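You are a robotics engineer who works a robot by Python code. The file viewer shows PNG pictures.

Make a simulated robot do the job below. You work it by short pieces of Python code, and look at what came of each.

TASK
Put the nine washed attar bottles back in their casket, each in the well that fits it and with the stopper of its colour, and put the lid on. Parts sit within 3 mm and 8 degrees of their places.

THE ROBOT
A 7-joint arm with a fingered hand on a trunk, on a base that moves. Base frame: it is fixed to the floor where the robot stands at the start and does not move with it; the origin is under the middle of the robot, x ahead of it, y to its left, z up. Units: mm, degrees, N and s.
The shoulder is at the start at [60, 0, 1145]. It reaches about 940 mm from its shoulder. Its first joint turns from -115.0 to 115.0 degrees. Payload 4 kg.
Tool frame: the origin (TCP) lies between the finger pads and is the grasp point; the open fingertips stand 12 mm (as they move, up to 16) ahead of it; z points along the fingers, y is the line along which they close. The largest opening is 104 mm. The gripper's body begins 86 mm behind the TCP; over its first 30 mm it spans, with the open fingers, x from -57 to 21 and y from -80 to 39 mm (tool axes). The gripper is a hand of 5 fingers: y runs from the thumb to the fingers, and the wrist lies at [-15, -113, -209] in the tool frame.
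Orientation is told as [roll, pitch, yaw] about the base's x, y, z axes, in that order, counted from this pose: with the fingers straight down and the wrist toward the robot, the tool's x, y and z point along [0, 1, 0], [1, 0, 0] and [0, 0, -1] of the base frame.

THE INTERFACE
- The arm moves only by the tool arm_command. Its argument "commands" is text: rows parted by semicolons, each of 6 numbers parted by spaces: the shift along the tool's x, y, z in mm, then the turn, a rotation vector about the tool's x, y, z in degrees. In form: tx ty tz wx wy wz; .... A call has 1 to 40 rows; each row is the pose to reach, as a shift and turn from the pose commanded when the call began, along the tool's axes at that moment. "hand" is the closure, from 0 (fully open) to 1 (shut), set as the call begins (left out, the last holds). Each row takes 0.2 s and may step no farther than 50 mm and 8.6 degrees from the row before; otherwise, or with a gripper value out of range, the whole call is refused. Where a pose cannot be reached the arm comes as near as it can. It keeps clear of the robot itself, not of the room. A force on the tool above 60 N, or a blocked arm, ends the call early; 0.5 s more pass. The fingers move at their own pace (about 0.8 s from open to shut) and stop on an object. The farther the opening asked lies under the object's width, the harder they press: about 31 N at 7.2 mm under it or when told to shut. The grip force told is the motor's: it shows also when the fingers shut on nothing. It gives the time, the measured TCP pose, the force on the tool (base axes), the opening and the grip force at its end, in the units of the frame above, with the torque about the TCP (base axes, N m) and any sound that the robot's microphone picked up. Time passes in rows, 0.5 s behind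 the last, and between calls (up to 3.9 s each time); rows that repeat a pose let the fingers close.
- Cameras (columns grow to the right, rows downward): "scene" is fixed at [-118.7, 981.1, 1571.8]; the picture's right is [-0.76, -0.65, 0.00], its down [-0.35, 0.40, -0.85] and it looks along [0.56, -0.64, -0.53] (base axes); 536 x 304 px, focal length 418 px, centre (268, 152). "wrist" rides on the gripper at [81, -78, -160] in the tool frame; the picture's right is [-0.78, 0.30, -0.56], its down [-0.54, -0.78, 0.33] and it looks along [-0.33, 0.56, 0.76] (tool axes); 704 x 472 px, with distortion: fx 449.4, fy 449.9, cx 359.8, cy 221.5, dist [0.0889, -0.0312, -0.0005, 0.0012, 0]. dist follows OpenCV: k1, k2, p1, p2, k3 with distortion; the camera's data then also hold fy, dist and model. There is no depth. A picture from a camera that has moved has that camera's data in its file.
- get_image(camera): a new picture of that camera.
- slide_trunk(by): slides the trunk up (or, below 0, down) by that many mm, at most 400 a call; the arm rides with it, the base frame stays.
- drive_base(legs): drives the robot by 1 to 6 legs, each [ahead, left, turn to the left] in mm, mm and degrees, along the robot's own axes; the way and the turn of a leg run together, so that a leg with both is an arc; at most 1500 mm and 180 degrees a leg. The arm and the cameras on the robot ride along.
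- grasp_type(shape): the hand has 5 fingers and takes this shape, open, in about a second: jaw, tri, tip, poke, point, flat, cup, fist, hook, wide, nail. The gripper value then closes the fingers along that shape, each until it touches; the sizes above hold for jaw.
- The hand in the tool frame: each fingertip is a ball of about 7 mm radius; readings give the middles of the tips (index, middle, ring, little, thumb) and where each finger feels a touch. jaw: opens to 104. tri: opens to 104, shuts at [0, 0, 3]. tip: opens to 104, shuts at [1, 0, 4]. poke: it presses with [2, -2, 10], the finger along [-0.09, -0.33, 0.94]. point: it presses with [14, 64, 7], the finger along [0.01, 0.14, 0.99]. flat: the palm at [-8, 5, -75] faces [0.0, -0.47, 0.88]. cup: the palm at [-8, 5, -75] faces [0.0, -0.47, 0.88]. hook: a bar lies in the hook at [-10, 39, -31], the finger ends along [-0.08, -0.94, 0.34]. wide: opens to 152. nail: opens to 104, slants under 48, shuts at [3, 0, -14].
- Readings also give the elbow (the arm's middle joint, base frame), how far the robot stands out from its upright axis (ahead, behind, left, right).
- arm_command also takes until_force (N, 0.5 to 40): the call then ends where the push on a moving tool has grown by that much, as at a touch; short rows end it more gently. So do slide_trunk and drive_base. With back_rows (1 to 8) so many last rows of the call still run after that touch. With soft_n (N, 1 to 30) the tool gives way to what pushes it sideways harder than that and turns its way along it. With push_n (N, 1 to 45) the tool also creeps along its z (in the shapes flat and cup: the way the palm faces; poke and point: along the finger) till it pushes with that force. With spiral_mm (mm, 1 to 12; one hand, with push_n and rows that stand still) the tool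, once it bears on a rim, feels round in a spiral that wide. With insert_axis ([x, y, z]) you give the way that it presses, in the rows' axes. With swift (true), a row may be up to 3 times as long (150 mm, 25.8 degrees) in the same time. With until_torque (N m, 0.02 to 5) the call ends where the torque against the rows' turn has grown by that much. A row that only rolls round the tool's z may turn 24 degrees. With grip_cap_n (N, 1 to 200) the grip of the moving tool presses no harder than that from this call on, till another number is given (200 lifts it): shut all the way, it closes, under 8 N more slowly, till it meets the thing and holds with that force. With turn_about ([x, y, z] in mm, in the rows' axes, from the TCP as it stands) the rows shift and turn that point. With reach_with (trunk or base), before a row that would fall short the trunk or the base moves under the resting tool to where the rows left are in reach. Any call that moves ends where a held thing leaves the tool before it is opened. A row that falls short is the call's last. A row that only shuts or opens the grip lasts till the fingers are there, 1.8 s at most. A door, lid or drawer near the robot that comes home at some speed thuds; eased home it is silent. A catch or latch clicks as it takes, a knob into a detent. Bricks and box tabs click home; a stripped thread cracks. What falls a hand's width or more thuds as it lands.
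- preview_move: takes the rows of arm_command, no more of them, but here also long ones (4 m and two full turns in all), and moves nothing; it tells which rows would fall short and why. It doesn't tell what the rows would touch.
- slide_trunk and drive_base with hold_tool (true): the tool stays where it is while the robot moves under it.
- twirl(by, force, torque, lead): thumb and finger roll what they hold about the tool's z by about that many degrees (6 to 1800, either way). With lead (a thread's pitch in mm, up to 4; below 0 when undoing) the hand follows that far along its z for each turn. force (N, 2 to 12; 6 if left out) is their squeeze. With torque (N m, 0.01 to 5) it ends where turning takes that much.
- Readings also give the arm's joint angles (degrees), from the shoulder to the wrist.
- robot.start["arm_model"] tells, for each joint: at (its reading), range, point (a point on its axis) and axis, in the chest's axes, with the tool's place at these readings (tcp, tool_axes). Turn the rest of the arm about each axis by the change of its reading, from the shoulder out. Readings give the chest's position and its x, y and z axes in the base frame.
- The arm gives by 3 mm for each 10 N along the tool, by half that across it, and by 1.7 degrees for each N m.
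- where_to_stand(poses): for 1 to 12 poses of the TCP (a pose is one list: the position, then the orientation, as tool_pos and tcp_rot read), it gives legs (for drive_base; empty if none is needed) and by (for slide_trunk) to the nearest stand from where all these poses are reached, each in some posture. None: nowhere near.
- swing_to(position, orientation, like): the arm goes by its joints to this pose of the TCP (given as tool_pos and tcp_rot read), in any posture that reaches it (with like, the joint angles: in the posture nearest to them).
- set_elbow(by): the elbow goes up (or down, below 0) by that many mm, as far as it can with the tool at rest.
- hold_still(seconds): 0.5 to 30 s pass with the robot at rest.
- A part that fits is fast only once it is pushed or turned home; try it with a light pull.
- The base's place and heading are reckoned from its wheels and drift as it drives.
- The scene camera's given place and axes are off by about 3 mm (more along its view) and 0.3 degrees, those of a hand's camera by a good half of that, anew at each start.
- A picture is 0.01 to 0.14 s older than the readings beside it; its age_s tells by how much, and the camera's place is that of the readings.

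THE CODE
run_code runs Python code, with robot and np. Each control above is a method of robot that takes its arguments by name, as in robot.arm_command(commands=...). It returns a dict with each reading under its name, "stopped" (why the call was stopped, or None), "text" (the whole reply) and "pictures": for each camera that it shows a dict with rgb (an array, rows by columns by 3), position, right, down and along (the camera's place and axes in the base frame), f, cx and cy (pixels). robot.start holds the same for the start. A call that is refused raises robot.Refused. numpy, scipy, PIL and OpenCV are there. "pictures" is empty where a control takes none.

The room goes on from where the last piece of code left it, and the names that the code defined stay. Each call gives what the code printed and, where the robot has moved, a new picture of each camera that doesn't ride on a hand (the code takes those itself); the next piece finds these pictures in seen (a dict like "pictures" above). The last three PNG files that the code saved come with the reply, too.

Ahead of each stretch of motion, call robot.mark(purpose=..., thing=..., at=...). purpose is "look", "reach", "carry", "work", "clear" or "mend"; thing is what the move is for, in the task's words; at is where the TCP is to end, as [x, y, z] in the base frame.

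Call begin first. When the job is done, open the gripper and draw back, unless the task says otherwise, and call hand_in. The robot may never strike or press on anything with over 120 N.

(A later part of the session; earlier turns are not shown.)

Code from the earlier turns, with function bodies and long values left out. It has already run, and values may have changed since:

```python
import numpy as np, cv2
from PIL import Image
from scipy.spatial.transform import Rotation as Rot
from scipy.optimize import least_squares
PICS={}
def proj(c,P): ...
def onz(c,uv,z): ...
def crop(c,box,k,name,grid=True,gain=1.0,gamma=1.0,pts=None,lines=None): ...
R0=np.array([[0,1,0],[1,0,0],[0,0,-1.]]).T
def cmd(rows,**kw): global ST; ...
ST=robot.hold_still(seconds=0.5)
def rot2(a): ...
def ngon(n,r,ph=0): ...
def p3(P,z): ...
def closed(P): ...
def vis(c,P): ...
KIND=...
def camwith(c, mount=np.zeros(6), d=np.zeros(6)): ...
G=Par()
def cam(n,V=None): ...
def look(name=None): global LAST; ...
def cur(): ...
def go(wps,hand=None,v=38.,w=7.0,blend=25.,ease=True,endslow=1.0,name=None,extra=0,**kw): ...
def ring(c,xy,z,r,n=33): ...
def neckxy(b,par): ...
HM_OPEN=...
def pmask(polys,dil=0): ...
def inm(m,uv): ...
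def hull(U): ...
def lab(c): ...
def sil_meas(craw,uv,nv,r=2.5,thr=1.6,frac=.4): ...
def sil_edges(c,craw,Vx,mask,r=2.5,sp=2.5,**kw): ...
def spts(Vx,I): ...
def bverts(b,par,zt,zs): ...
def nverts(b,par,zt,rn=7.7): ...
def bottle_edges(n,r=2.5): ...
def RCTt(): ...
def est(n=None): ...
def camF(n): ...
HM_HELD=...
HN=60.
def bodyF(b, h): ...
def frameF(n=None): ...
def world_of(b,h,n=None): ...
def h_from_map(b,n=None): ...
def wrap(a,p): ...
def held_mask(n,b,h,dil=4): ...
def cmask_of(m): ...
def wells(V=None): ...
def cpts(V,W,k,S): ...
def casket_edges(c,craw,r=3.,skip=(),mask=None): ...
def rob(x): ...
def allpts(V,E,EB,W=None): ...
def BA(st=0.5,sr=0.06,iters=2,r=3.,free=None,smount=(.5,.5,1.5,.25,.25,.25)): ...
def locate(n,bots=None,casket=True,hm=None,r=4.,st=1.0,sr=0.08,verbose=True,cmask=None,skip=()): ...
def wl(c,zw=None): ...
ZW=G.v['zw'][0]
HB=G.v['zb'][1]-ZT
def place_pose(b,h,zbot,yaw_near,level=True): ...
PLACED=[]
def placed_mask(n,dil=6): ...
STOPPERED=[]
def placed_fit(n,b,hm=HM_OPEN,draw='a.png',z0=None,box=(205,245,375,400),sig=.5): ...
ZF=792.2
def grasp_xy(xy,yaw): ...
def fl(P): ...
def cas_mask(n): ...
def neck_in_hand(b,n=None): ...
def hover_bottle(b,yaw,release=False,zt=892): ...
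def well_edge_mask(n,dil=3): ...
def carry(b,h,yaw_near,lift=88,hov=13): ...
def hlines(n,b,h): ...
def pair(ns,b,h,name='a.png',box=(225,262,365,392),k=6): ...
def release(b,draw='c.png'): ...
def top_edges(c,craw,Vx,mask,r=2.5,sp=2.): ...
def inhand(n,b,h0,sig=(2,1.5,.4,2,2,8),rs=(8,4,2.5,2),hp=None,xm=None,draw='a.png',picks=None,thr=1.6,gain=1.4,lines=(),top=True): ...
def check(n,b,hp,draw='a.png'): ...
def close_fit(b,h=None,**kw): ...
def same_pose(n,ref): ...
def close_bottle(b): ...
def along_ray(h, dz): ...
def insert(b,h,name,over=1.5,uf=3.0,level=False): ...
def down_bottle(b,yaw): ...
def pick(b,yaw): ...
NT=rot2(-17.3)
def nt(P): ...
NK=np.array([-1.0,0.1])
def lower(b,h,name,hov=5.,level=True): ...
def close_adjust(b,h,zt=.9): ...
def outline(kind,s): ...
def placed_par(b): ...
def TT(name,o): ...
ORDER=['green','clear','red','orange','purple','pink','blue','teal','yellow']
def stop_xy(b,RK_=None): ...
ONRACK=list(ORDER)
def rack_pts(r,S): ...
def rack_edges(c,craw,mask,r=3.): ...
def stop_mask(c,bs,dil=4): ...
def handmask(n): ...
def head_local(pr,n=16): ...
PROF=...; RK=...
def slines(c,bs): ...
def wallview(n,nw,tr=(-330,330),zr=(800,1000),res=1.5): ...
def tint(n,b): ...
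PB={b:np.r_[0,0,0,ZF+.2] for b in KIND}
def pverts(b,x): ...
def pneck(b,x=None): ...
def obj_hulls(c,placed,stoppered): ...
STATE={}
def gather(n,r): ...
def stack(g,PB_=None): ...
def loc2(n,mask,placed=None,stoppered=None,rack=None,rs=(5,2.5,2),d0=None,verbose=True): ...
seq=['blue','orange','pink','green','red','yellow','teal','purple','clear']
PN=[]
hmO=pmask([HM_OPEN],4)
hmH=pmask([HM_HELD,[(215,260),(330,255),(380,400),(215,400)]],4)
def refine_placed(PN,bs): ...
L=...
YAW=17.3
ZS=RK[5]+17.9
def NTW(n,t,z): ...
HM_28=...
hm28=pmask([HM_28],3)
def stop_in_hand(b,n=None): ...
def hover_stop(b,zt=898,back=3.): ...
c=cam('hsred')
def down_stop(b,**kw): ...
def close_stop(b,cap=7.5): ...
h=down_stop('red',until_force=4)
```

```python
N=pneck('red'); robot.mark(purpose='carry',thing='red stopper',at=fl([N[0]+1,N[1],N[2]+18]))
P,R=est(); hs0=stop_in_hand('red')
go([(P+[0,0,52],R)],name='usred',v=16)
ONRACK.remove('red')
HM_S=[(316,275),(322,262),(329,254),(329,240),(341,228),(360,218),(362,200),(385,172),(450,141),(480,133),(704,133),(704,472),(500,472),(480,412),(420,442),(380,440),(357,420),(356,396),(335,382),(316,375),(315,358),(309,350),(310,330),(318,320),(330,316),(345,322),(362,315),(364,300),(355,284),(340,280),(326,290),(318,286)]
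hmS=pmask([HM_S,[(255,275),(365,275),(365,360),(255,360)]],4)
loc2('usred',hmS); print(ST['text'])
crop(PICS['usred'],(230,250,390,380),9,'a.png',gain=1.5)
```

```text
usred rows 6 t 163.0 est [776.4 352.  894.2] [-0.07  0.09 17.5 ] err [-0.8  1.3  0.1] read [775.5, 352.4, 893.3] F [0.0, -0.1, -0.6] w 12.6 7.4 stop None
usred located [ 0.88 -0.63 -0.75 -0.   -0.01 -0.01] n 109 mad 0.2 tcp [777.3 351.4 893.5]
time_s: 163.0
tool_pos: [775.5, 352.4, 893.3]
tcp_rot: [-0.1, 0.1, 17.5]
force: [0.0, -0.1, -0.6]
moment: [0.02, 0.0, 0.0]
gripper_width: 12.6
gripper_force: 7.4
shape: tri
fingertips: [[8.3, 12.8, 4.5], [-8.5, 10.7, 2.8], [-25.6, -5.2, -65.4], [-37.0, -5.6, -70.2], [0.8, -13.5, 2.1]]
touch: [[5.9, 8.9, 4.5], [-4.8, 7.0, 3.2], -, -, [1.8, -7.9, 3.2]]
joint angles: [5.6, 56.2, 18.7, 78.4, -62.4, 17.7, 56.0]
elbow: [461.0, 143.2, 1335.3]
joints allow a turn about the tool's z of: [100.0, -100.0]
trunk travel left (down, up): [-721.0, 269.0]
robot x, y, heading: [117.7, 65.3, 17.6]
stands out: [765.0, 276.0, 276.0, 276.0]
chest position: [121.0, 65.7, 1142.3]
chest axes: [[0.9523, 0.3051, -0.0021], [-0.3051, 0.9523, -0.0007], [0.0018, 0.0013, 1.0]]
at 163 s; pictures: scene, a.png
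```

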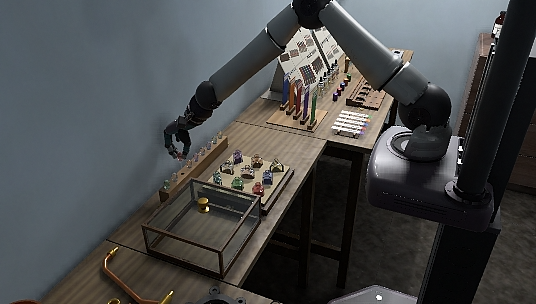

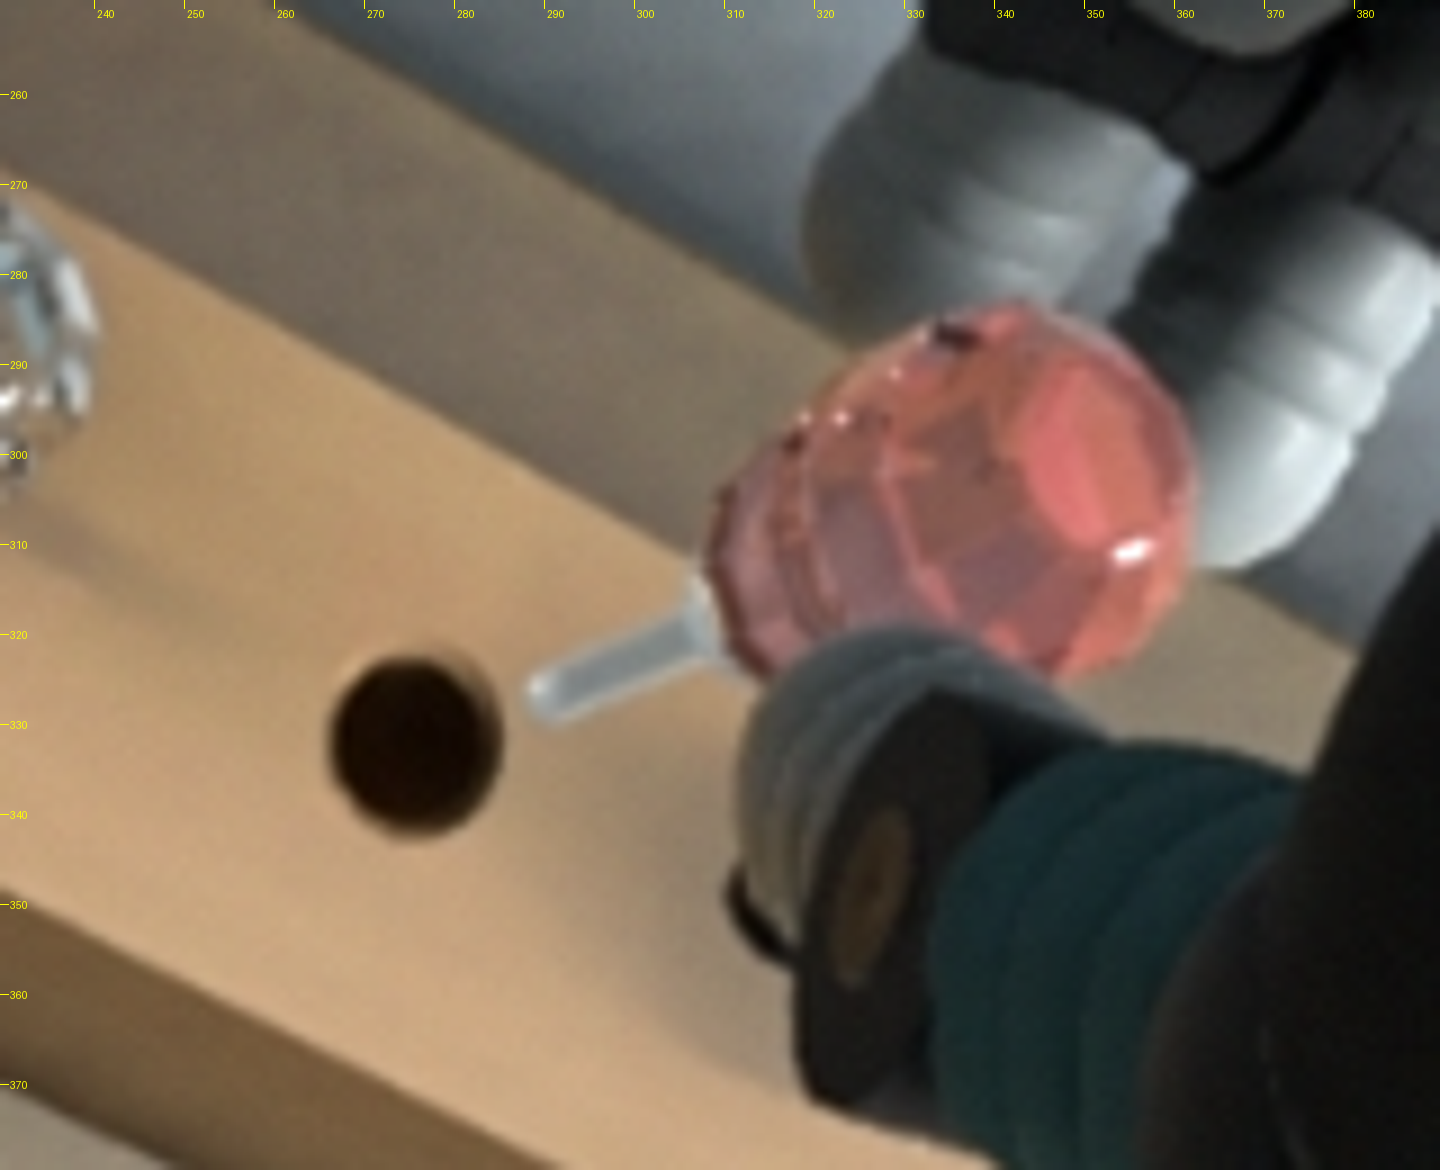

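```python
STEM=np.array([4.7,9.,1.5,33.])   # plug radius, plug length, rod radius, rod length
def srot(h): return Rot.from_rotvec(np.radians([h[3],h[4],0])).as_matrix()
def shead(h): return head_local(PROF)@srot(h).T+h[:3]
def srod(h,st=None):
    st=STEM if st is None else st; t=np.radians([0,30,60,85])
    return np.concatenate([p3(ngon(16,st[2]),-st[1]-6)]+[p3(ngon(16,st[2]*np.cos(a)),-st[3]+st[2]*(1-np.sin(a))) for a in t])@srot(h).T+h[:3]
def splug(h,st=None):
    st=STEM if st is None else st; return p3(ngon(24,st[0]),-st[1])@srot(h).T+h[:3]
def spt(h,z): return h[:3]+srot(h)@[0,0,z]
HM_S=[(316,275),(322,262),(329,254),(329,240),(341,228),(360,218),(362,200),(385,172),(450,141),(480,133),(704,133),(704,472),(500,472),(480,412),(420,442),(380,440),(357,420),(356,396),(335,382),(316,375),(315,358),(309,350),(310,330),(318,320),(330,316),(345,322),(350,328),(372,326),(372,300),(356,270),(340,272),(324,283),(318,284)]
def sfit(n,hp,sig=(.7,.7,.3,1.5,1.5),rs=(3,2,2),tip=None,draw='a.png',rod=True,xl=(),fitL=False,h0=None):
    global STEM
    c=camF(n); m=pmask([HM_S],1); h=np.array(hp if h0 is None else h0,float); st=STEM.copy()
    if tip is not None:
        h=least_squares(lambda x:np.r_[(proj(c,spt(x,-st[3]+st[2]))[0]-tip)/.5,(x-hp)/np.array(sig)],h).x if not fitL else h
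    for r in rs:
        I,e,nv=sil_edges(c,PICS[n],shead(h),m,r,sp=1.5,frac=.5); k=(I[:,0]//16==0)==(I[:,1]//16==0); I,e,nv=I[k],e[k],nv[k]
        if rod:
            I2,e2,nv2=sil_edges(c,PICS[n],srod(h,st),np.maximum(m,pmask([hull(proj(c,np.r_[shead(h),splug(h,st)]))],2)),min(r,2.5),sp=1.,frac=.6)
        def f(x,det=False):
            s_=st.copy()
            if fitL: s_[2:]=x[5:]
            y=((proj(c,spts(shead(x),I))-e)*nv).sum(1)
            if rod and len(I2): y=np.r_[y,((proj(c,spts(srod(x,s_),I2))-e2)*nv2).sum(1)]
            if det: return y
            return np.r_[rob(y/.7)*.6,(x[:5]-hp)/np.array(sig),(proj(c,spt(x,-s_[3]+s_[2]))[0]-tip)/.6 if tip is not None else []]
        s=least_squares(f,np.r_[h,st[2:]] if fitL else h); h=s.x[:5]
        if fitL: st[2:]=s.x[5:]
    if fitL: STEM=st; print('stem',st.round(2))
    print(n,'stopper in hand',h.round(2),'n',len(e),len(e2) if rod else 0,'mad',round(np.median(np.abs(f(s.x,True)))*1.48,2))
    if draw:
        V=shead(h); L=[proj(c,closed(V[i*16:i*16+16])) for i in (0,2)]+[proj(c,closed(splug(h))),closed(hull(proj(c,srod(h))))]+list(xl)
        ims=[crop(PICS[n],(262,270,372,355),8,None,gain=1.4,lines=L_,pts=p_) for L_,p_ in ((None,None),(L,np.r_[e,e2] if rod and len(e2) else e))]
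        Image.fromarray(np.hstack([np.array(i) for i in ims])).save(draw)
    return h
hp=np.r_[hs0,0,0]
hs=sfit('usred',hp,tip=(290.9,326.8),fitL=True,sig=(.7,.7,.2,.8,.8))
print('hole',np.linalg.norm(np.diff(onz(cam('usred'),[(275.5,322),(275.5,342.5)],RK[5]),axis=0)),onz(cam('usred'),[(275.7,332)],RK[5]),stop_xy('red'))
```

```text
stem [ 4.7   9.    1.57 34.05]
usred stopper in hand [ -0.36   0.62 -17.52  -1.08   1.23] n 21 25 mad 0.27
hole 10.736633832297011 [[776.39642289 350.97413679 824.56310125]] [776.62265451 351.2605346 ]
at 163 s; pictures: a.png
```

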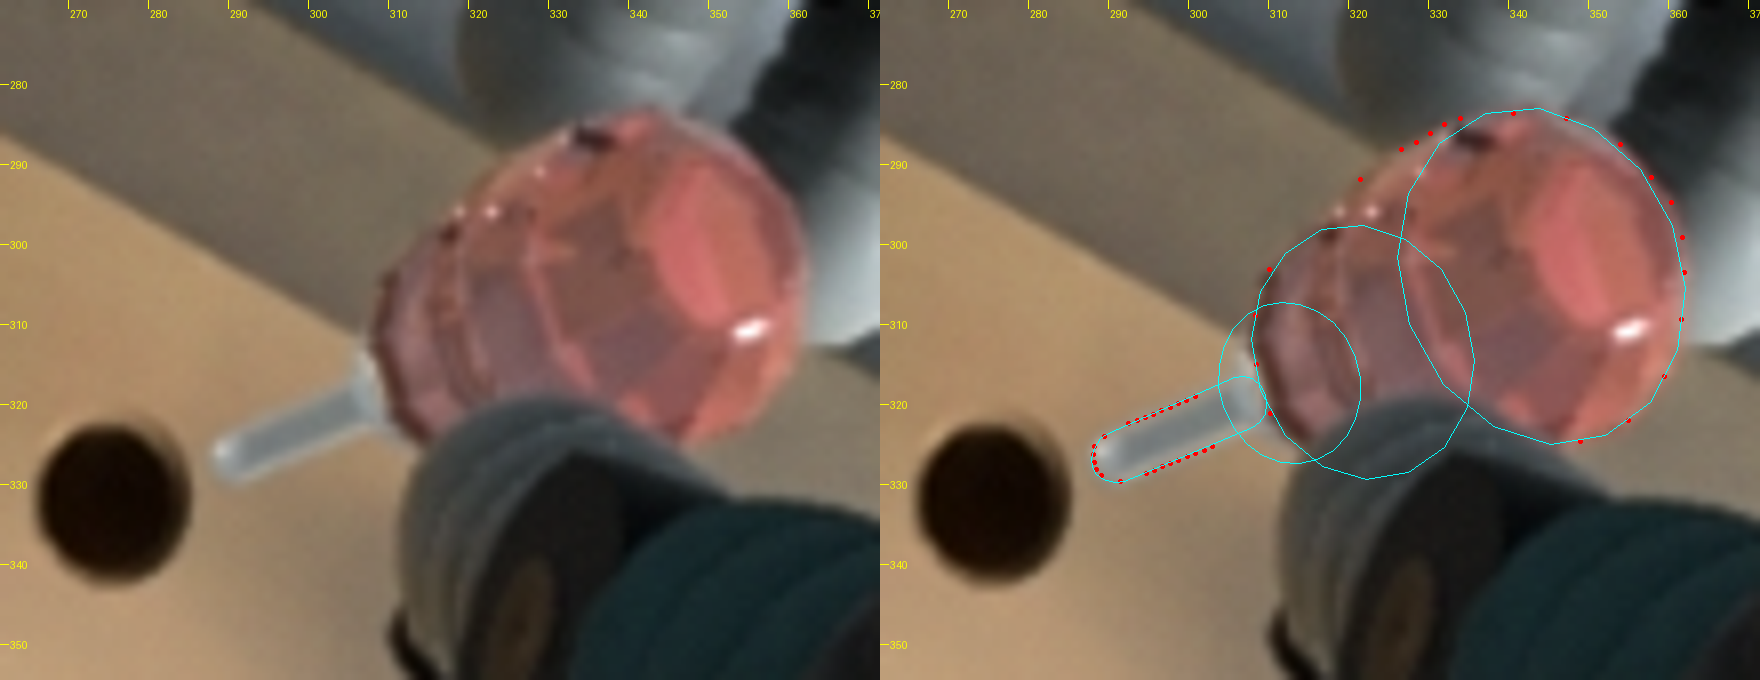

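```python
STEM[:2]=[4.3,8.3]
def stop_pose(b,h,zc,level=False,zref=-6.):
    # hand pose: collar's underside zc above the neck's top, the axis (at zref) over the neck's middle
    N=pneck(b); F=Rot.from_euler('z',YAW,degrees=True).as_matrix()
    if level: F=F@srot(h).T
    P=N+[0,0,zc+zref]-F@spt(h,zref); return P,F@R0
def stop_err(b,h,n=None):
    P,F=frameF(n); N=pneck(b); col=P+F@spt(h,0); pl=P+F@spt(h,-STEM[1]); tip=P+F@spt(h,-STEM[3])
    print('collar',(col-N).round(2),'plug end',(pl-N).round(2),'tip',(tip-N).round(2)); return col-N
hmS=pmask([HM_S,[(280,315),(310,285),(345,275),(368,290),(368,340),(285,340)]],4)
def neck_lines(n,b):
    N=pneck(b); c=cam(n); return [ring(c,N[:2],N[2],7.5),ring(c,N[:2],N[2],5.2)]
def carry_stop(b,h,hov=44.,lift_first=None,via=None):
    P,R=est(); Pp,Rp=stop_pose(b,h,hov,zref=-15); N=pneck(b)
    robot.mark(purpose='carry',thing=b+' stopper',at=fl(stop_pose(b,h,0)[0]))
    zt=Pp[2]+10; n0,t0=NT@P[:2]; wps=[]
    if P[2]<ZS+46: wps.append((np.r_[P[:2],ZS+56],R))
    wps+=[(NTW(n0-22,t0 if via is None else via[1],zt),Rp)]+([] if via is None else [(NTW(via[0],via[1],zt),Rp)])+[(np.r_[Pp[:2]+(P[:2]-Pp[:2])/np.linalg.norm(P[:2]-Pp[:2])*10,zt],Rp),(Pp,Rp)]
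    go(wps,blend=14,name='os'+b,endslow=1.8,v=32)
    if b in ONRACK: ONRACK.remove(b)
    loc2('os'+b,hmS)
carry_stop('red',hs)
hs2=sfit('osred',hs,sig=(.5,.5,.2,1,1),rs=(2.5,2),xl=neck_lines('osred','red')); stop_err('red',hs); stop_err('red',hs2)
crop(PICS['osred'],(230,260,380,390),7,'b.png',gain=1.3,lines=neck_lines('osred','red'))
```

```text
osred rows 12 t 165.9 est [538.5 264.9 913.3] [-0.24 -0.06 17.51] err [-0.5  0.4 -0. ] read [538.5, 264.8, 913.0] F [-0.1, -0.8, -0.2] w 12.5 7.8 stop None
osred located [-0.81  0.1   0.13  0.05  0.01 -0.02] n 264 mad 0.18 tcp [537.6 264.9 913.4]
osred stopper in hand [ -0.5    0.83 -17.54  -0.34   1.79] n 21 29 mad 0.49
collar [-1.18  0.78 44.05] plug end [-1.29  0.54 35.75] tip [-1.63 -0.18 10.01]
collar [-1.38  0.93 44.03] plug end [-1.6   0.77 35.74] tip [-2.28  0.28 10.  ]
at 166 s; pictures: scene, a.png, b.png
```

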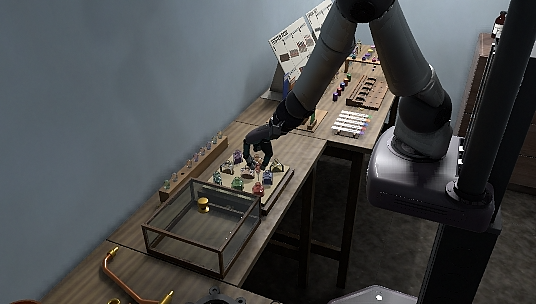

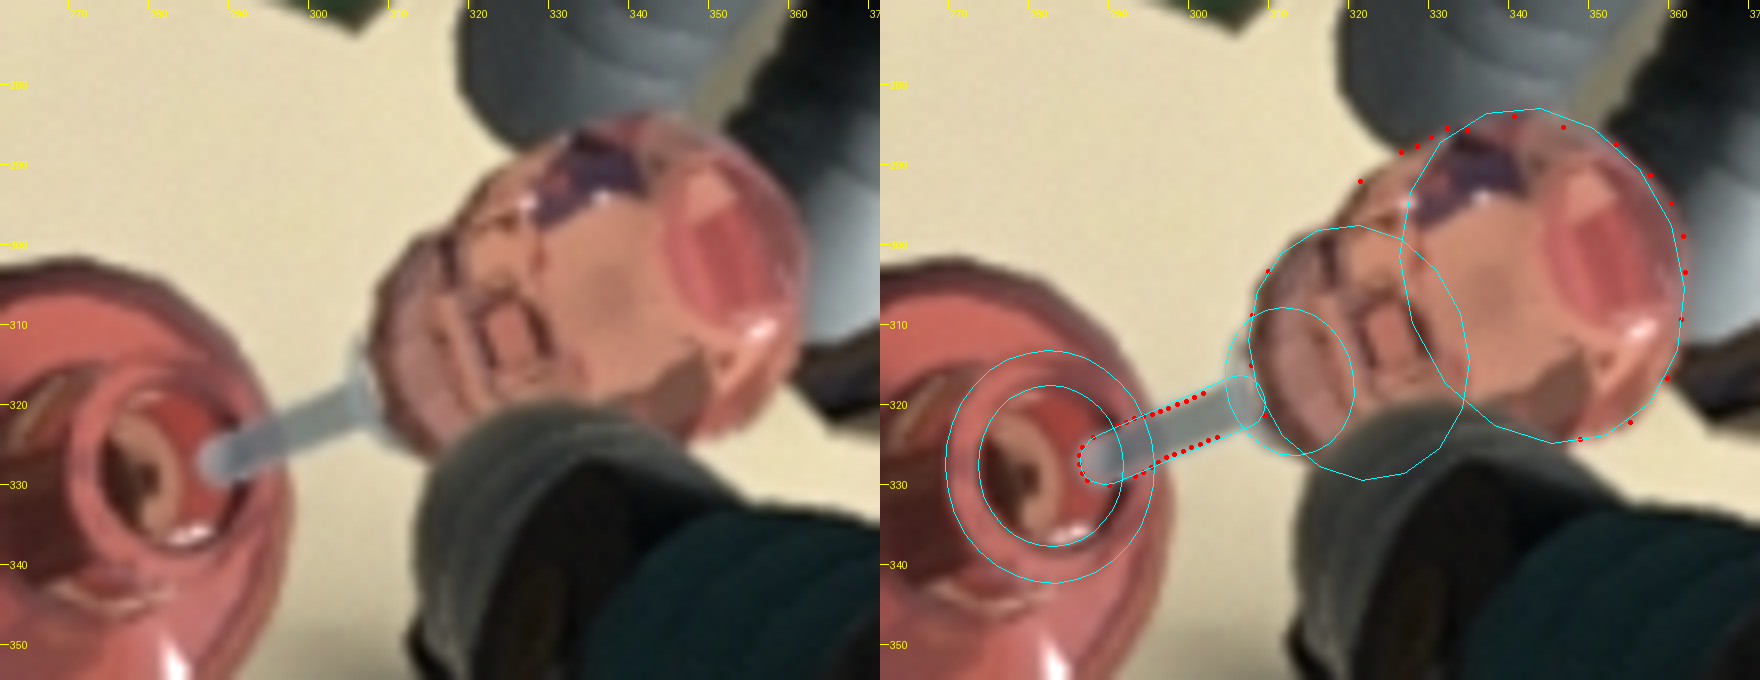

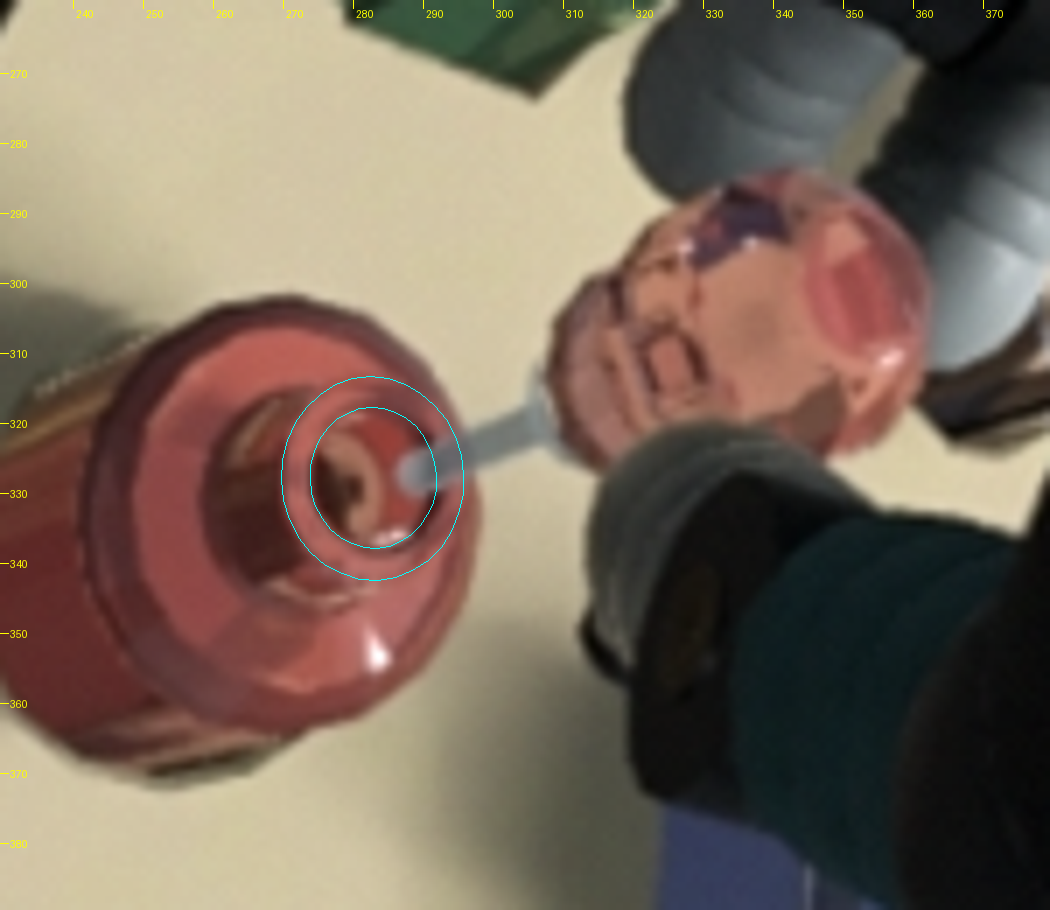

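```python
def feed(b,h,zc=12.):
    P,R=est(); Pp,Rp=stop_pose(b,h,zc,zref=-8); Pm,_=stop_pose(b,h,37,zref=-18)
    go([(Pm,Rp),(Pp,Rp)],name='fs'+b,v=9,blend=3)
    loc2('fs'+b,hmS); return stop_err(b,h)
e_=feed('red',hs2)
hs3=sfit('fsred',hs2,sig=(.4,.4,.2,.5,.5),rs=(2,),rod=False,xl=neck_lines('fsred','red')); stop_err('red',hs3)
```

```text
fsred rows 6 t 167.5 est [539.7 264.7 881.9] [ 0.38 -0.15 17.08] err [0.4 0.7 0.5] read [538.5, 263.8, 882.2] F [-0.1, 0.3, 0.8] w 12.8 7.2 stop None
fsred located [-0.61 -0.28  0.12  0.04 -0.01 -0.03] n 244 mad 0.17 tcp [539.  264.3 882. ]
collar [-0.03  0.53 12.62] plug end [-0.26  0.46  4.32] tip [ -0.98   0.25 -21.42]
fsred stopper in hand [ -0.58   0.9  -17.56  -0.37   1.73] n 21 0 mad 0.29
collar [-0.13  0.57 12.6 ] plug end [-0.35  0.5   4.3 ] tip [ -1.04   0.29 -21.44]
at 167 s; pictures: scene, a.png
```

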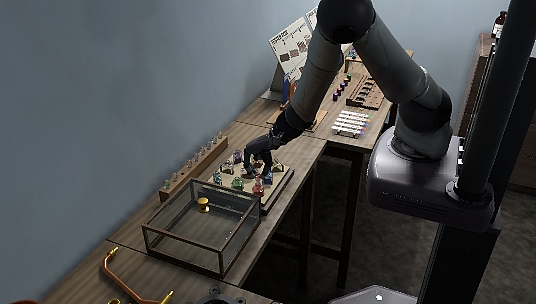

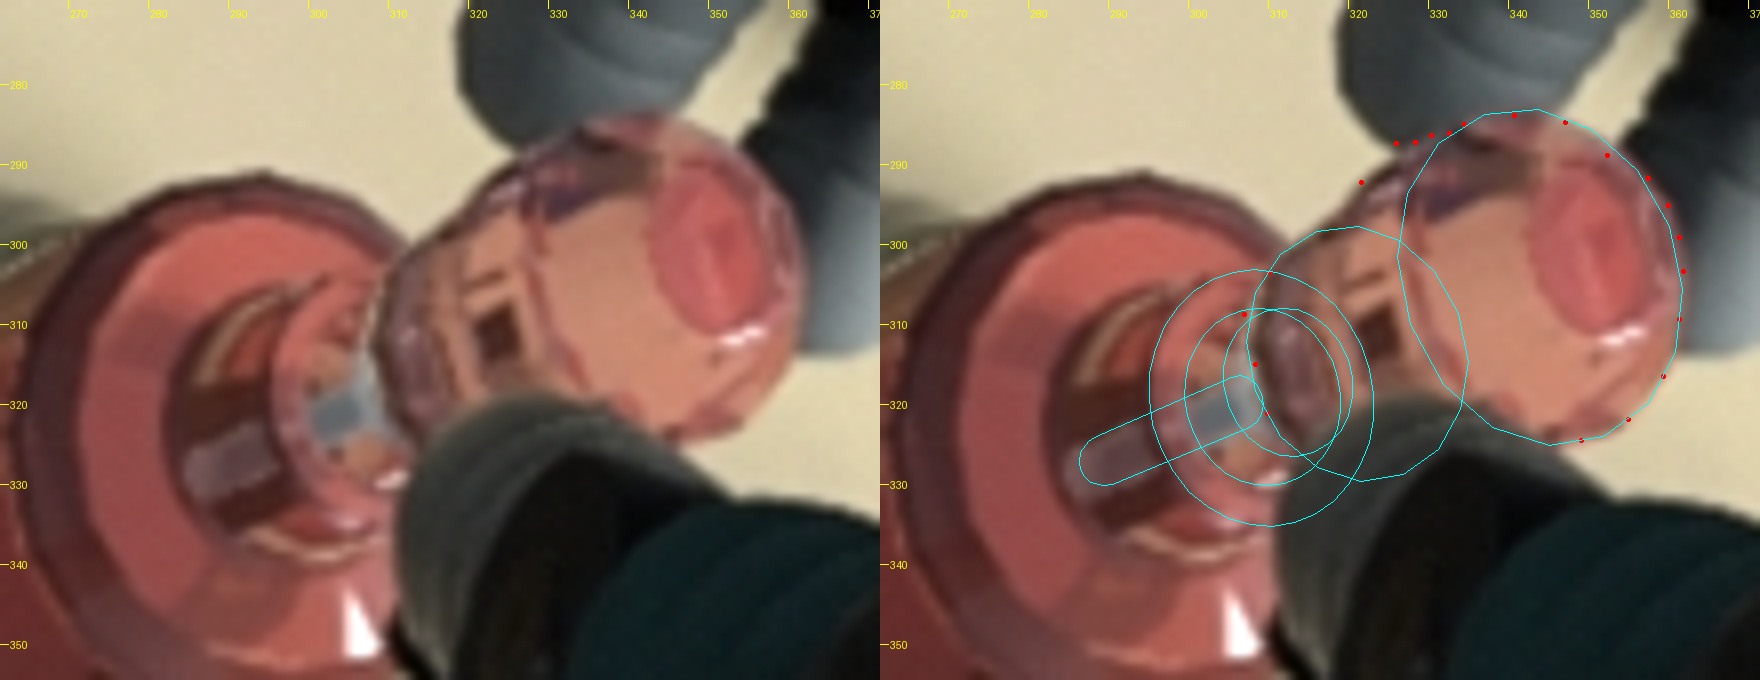

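```python
def seat(b,h,name,uf=4.,over=2.):
    P,R=est(); P_,F=frameF(); z0=(P_+F@spt(h,0)-pneck(b))[2]
    zs=[z for z in (10.6,9.2,7.6,5.8,4,2.3,.8,-.6,-over) if z<z0-.4]; rows=[]
    if z0<10.5: zs=[z0+.1]+zs
    for z in zs:
        Pp,Rp=stop_pose(b,h,z,zref=-6); d=Pp-P; rows.append(np.r_[R.T@d,0,0,0])
    cmd(np.array(rows),until_force=uf); look(name); loc2(name,hmS,rs=(3,2.5,2))
    print('t',ST['time_s'],'stop',ST['stopped'],'F',ST['force'],'w',ST['gripper_width'],ST['gripper_force'],ST.get('sound')); e=stop_err(b,h)
    c=cam(name); V=head_local(PROF)+pneck(b)
    ims=[crop(PICS[name],(262,270,372,355),8,None,gain=1.4,lines=L_) for L_ in (None,[proj(c,closed(V[i*16:i*16+16])) for i in (0,2,3)])]
    Image.fromarray(np.hstack([np.array(i) for i in ims])).save('a.png'); return e
e_=seat('red',hs3,'ssred'); print(ST['text'])
```

```text
ssred located [ 0.78  1.45 -0.38 -0.01  0.01 -0.01] n 247 mad 0.16 tcp [539.8 264.2 870.1]
t 170.0 stop stopped in row 9: the force on the tool changed by as much as was asked; the commanded pose now lies on the row's line, as far along as the tool got F [-0.9, -0.5, 0.4] w 11.6 7.7 None
collar [0.67 0.45 0.73] plug end [ 0.44  0.4  -7.57] tip [ -0.27   0.23 -33.31]
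time_s: 170.0
tool_pos: [539.7, 263.7, 870.5]
tcp_rot: [0.4, -0.1, 17.0]
force: [-0.9, -0.5, 0.4]
moment: [0.0, 0.0, 0.0]
gripper_width: 11.6
gripper_force: 7.7
shape: tri
fingertips: [[9.3, 12.3, 3.5], [-8.8, 10.6, 3.3], [-24.5, -5.4, -65.3], [-37.0, -5.6, -70.2], [-0.3, -14.0, 2.8]]
touch: [[5.3, 8.0, 4.1], [-5.5, 7.3, 3.3], -, -, [0.8, -7.8, 3.5]]
joint angles: [-50.1, 49.2, -45.3, 130.0, -33.7, -30.7, 63.4]
elbow: [276.6, 330.8, 1369.3]
joints allow a turn about the tool's z of: [210.0, -350.0]
trunk travel left (down, up): [-721.0, 269.0]
robot x, y, heading: [117.7, 65.3, 17.6]
stands out: [513.0, 276.0, 285.0, 276.0]
chest position: [119.4, 67.0, 1141.1]
chest axes: [[0.9523, 0.3051, -0.0011], [-0.3051, 0.9523, -0.0013], [0.0007, 0.0016, 1.0]]
heard: snap
stopped in row 9: the force on the tool changed by as much as was asked; the commanded pose now lies on the row's line, as far along as the tool got
at 170 s; pictures: scene, a.png
```

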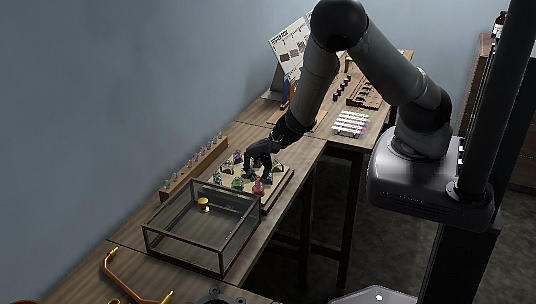

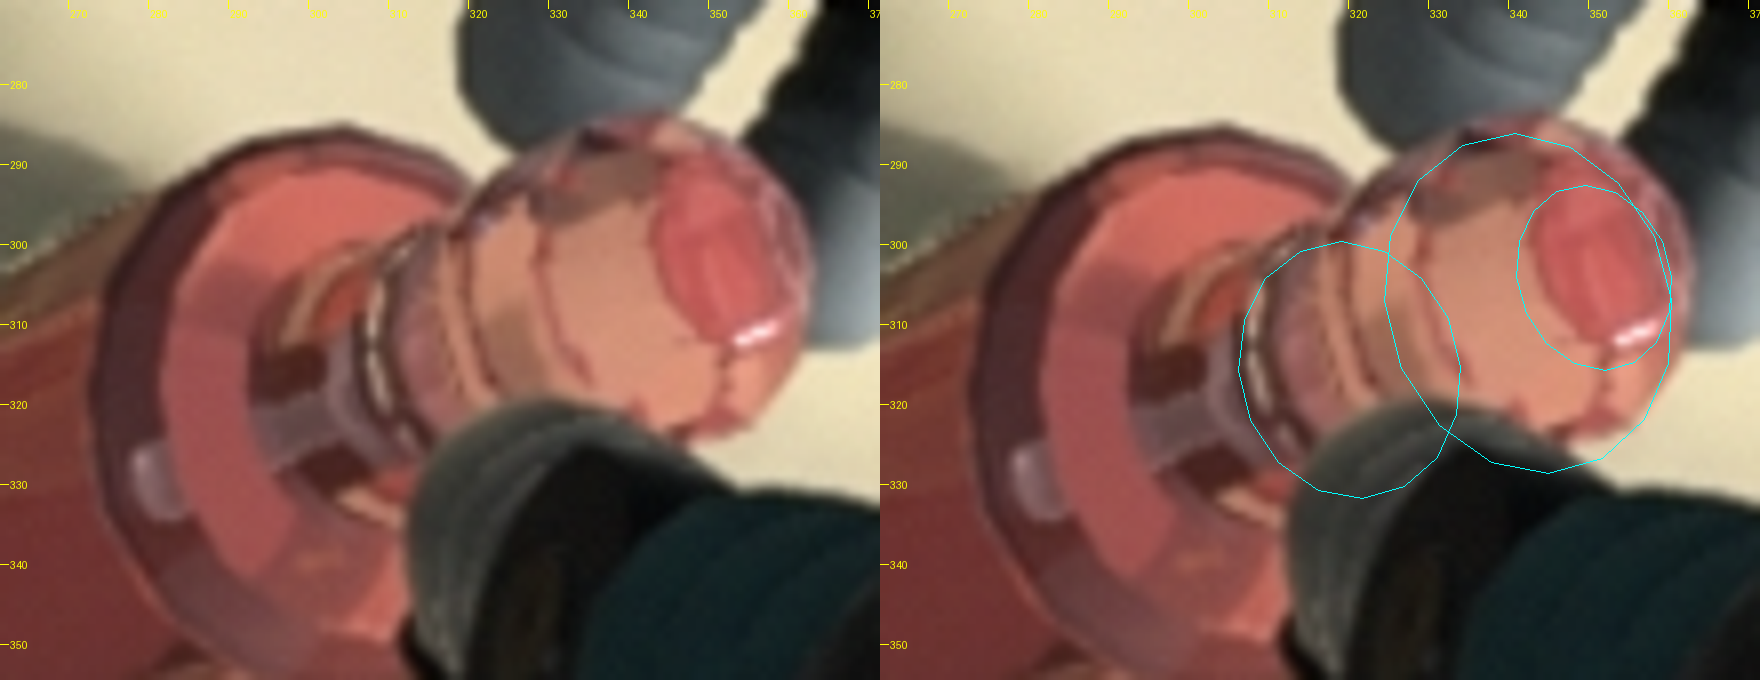

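```python
import inspect
robot.mark(purpose='work',thing='red stopper',at=fl(est()[0]))
cmd(np.array([[0,0,-2.5,0,0,0],[0,0,-5,0,0,0]])); look('pullred')
print(ST['force'],ST['tool_pos'],ST.get('heard'),ST['gripper_width'])
ims=[crop(PICS[m],(252,260,392,400),6,None,gain=1.4) for m in ('ssred','pullred')]
Image.fromarray(np.hstack([np.array(i) for i in ims])).save('a.png')
```

```text
[-0.6, 0.4, -0.5] [539.8, 263.8, 874.9] None 11.6
at 171 s; pictures: scene, a.png
```

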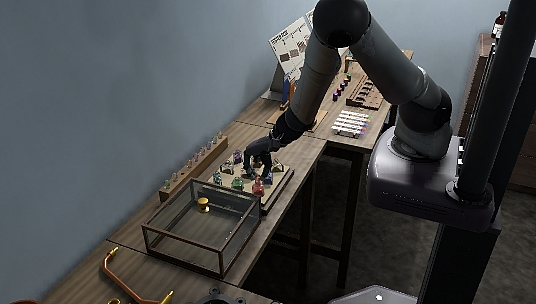

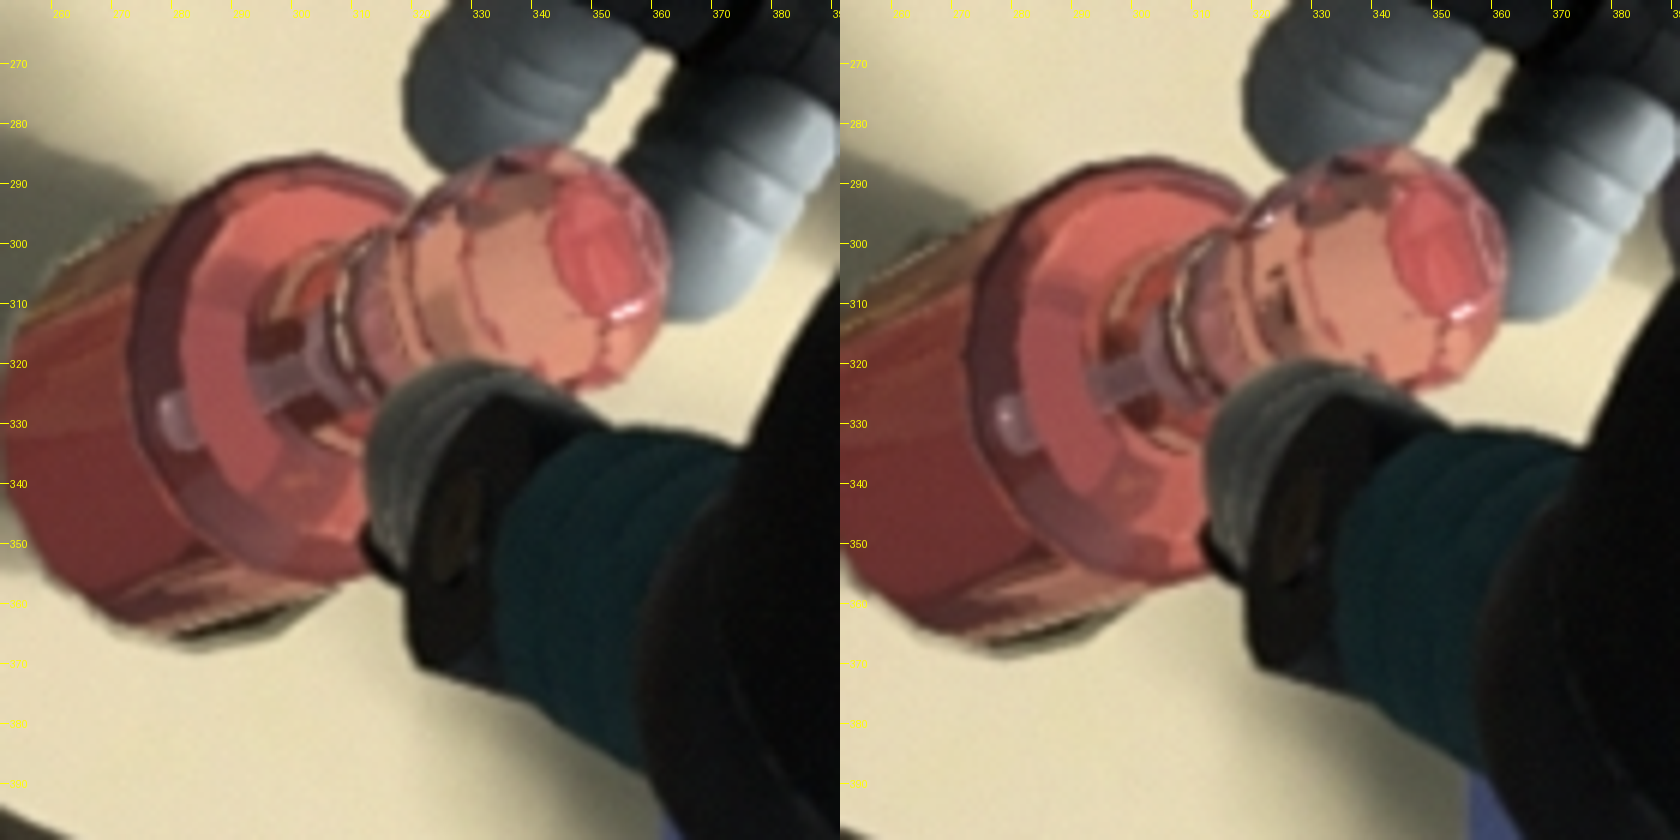

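```python
cmd(np.array([[0,0,2.5,0,0,0],[0,0,4.5,0,0,0],[0,0,5.5,0,0,0]]),until_force=3); 
print(ST['force'],ST['tool_pos'],ST.get('heard'),ST['stopped'])
robot.mark(purpose='clear',thing='red stopper',at=fl(est()[0]+[0,0,25]))
cmd(np.zeros((1,6)),hand=0.72); look('rsred'); STOPPERED.append('red'); loc2('rsred',hm28)
print(ST['force'],ST['tool_pos'],ST['gripper_width'])
c=cam('rsred'); V=head_local(PROF)+pneck('red')
ims=[crop(PICS['rsred'],(252,260,392,400),6,None,gain=1.4,lines=L_) for L_ in (None,[proj(c,closed(V[i*16:i*16+16])) for i in (0,2,3)]+wl(c))]
Image.fromarray(np.hstack([np.array(i) for i in ims])).save('a.png')
```

```text
[0.0, -0.9, 1.8] [539.7, 263.8, 870.2] None None
rsred located [ 1.03  1.4  -0.18 -0.   -0.   -0.03] n 246 mad 0.17 tcp [540.5 264.  869.6]
[0.7, 0.4, 0.0] [539.2, 263.3, 870.1] 29.4
at 173 s; pictures: scene, a.png
```

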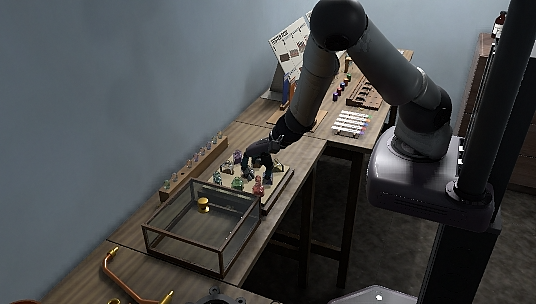

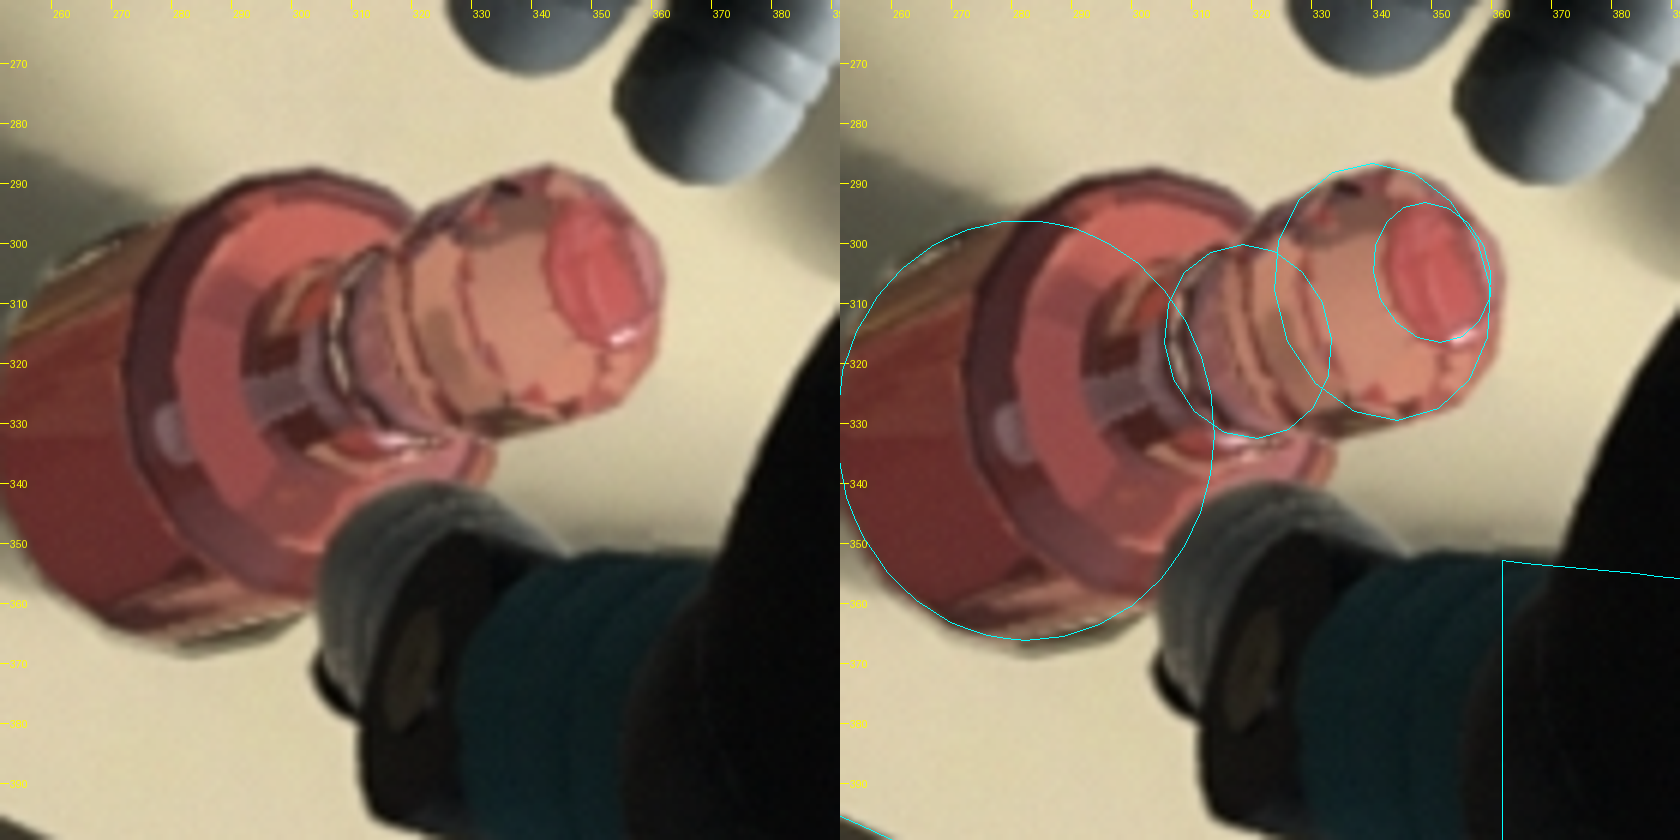

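```python
def hover_stop(b,zt=906,back=3.):
    xy=grasp_xy(stop_xy(b),YAW); P,R=est(); nn,tt=NT@xy
    robot.mark(purpose='reach',thing=b+' stopper',at=fl([*xy,ZS]))
    n0,t0=NT@P[:2]; a=max(0,(nn-45-n0))/(nn-n0)
    wps=[([P[0],P[1],zt],R),(NTW(nn-45,t0+(tt-t0)*min(1,a+.15),zt),YAW),(NTW(nn-back-3,tt,ZS+42),YAW),(NTW(nn-back,tt,ZS+24),YAW)]
    go(wps,hand=0.72,blend=18,name='hs'+b,endslow=1.6)
    loc2('hs'+b,hm28); print('stopper in hand',stop_in_hand(b).round(2))
    c=cam('hs'+b)
    crop(PICS['hs'+b],(0,0,704,472),2,'a.png',gain=1.3,lines=slines(c,[b]))
hover_stop('blue')
```

```text
hsblue rows 13 t 176.5 est [821.  197.1 865.5] [-0.06 -0.03 17.45] err [-1.2 -0.6 -0.9] read [820.5, 196.6, 868.1] F [-0.3, 0.9, 0.1] w 29.4 0.1 stop None
hsblue located [ 0.63 -0.12  0.76 -0.03 -0.02  0.02] n 147 mad 0.5 tcp [821.7 197.  866.4]
stopper in hand [  2.66   0.7  -41.8 ]
at 176 s; pictures: scene, a.png
```

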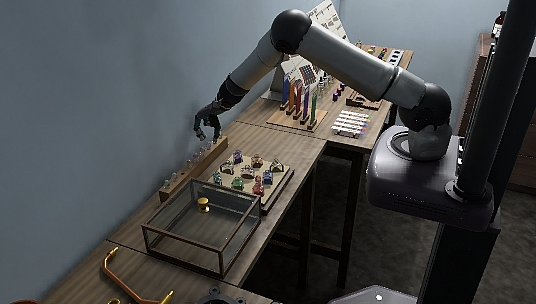

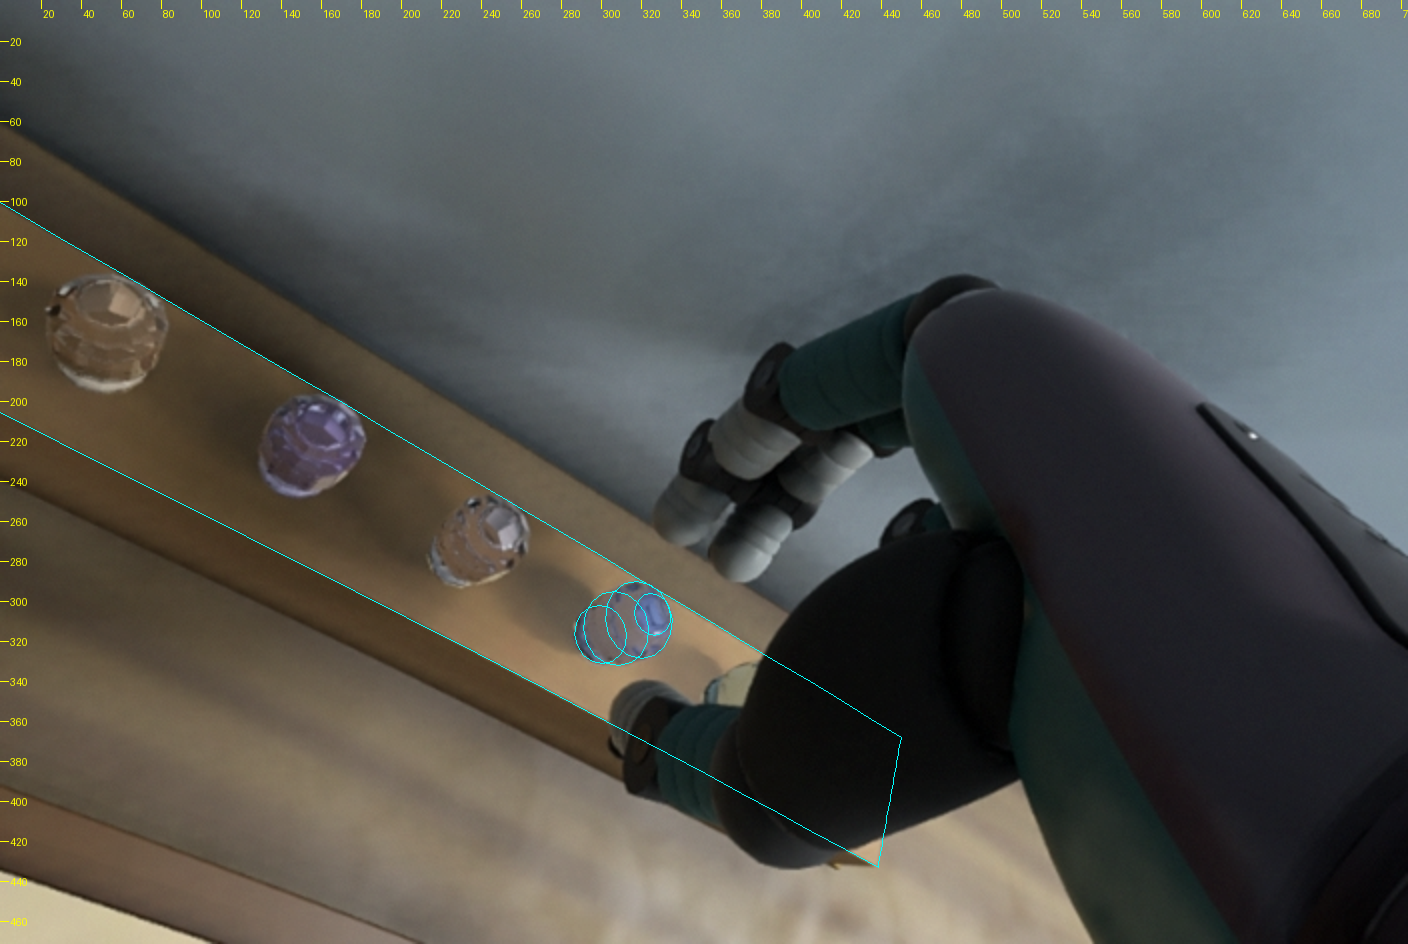

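```python
def take_stop(b):
    h=down_stop(b)
    ok=abs(h[0]+1)<2 and abs(h[1]-.1)<1.6 and abs(h[2]+17.9)<2
    if not ok: print('NOT OK'); return None
    close_stop(b); hs=np.r_[stop_in_hand(b),0,0]; print(hs.round(2)); return hs
hs=take_stop('blue')
```

```text
gsblue rows 4 t 177.6 est [823.8 199.3 843.7] [-0.15 -0.14 17.62] err [-1.3  0.6  1.2] read [824.1, 198.4, 842.9] F [0.0, 0.5, -0.7] w 29.4 0.0 stop None
gsblue located [ 1.19 -0.95 -0.73  0.01 -0.02 -0.05] n 158 mad 0.58 tcp [825.  198.3 843. ]
stopper in hand [ -0.82   0.48 -18.43]
w 12.6 7.4 F [-0.7, 0.4, -0.2] [[4.8, 9.1, 4.3], [-4.7, 8.1, 2.7], None, None, [1.0, -8.5, 2.9]] [[8.7, 11.2, 4.3], [-9.1, 10.3, 2.2], [-25.1, -7.3, -61.0], [-36.1, -7.3, -67.8], [-0.3, -13.4, 2.3]]
[ -0.82   0.48 -18.43   0.     0.  ]
at 179 s; pictures: scene, a.png
```

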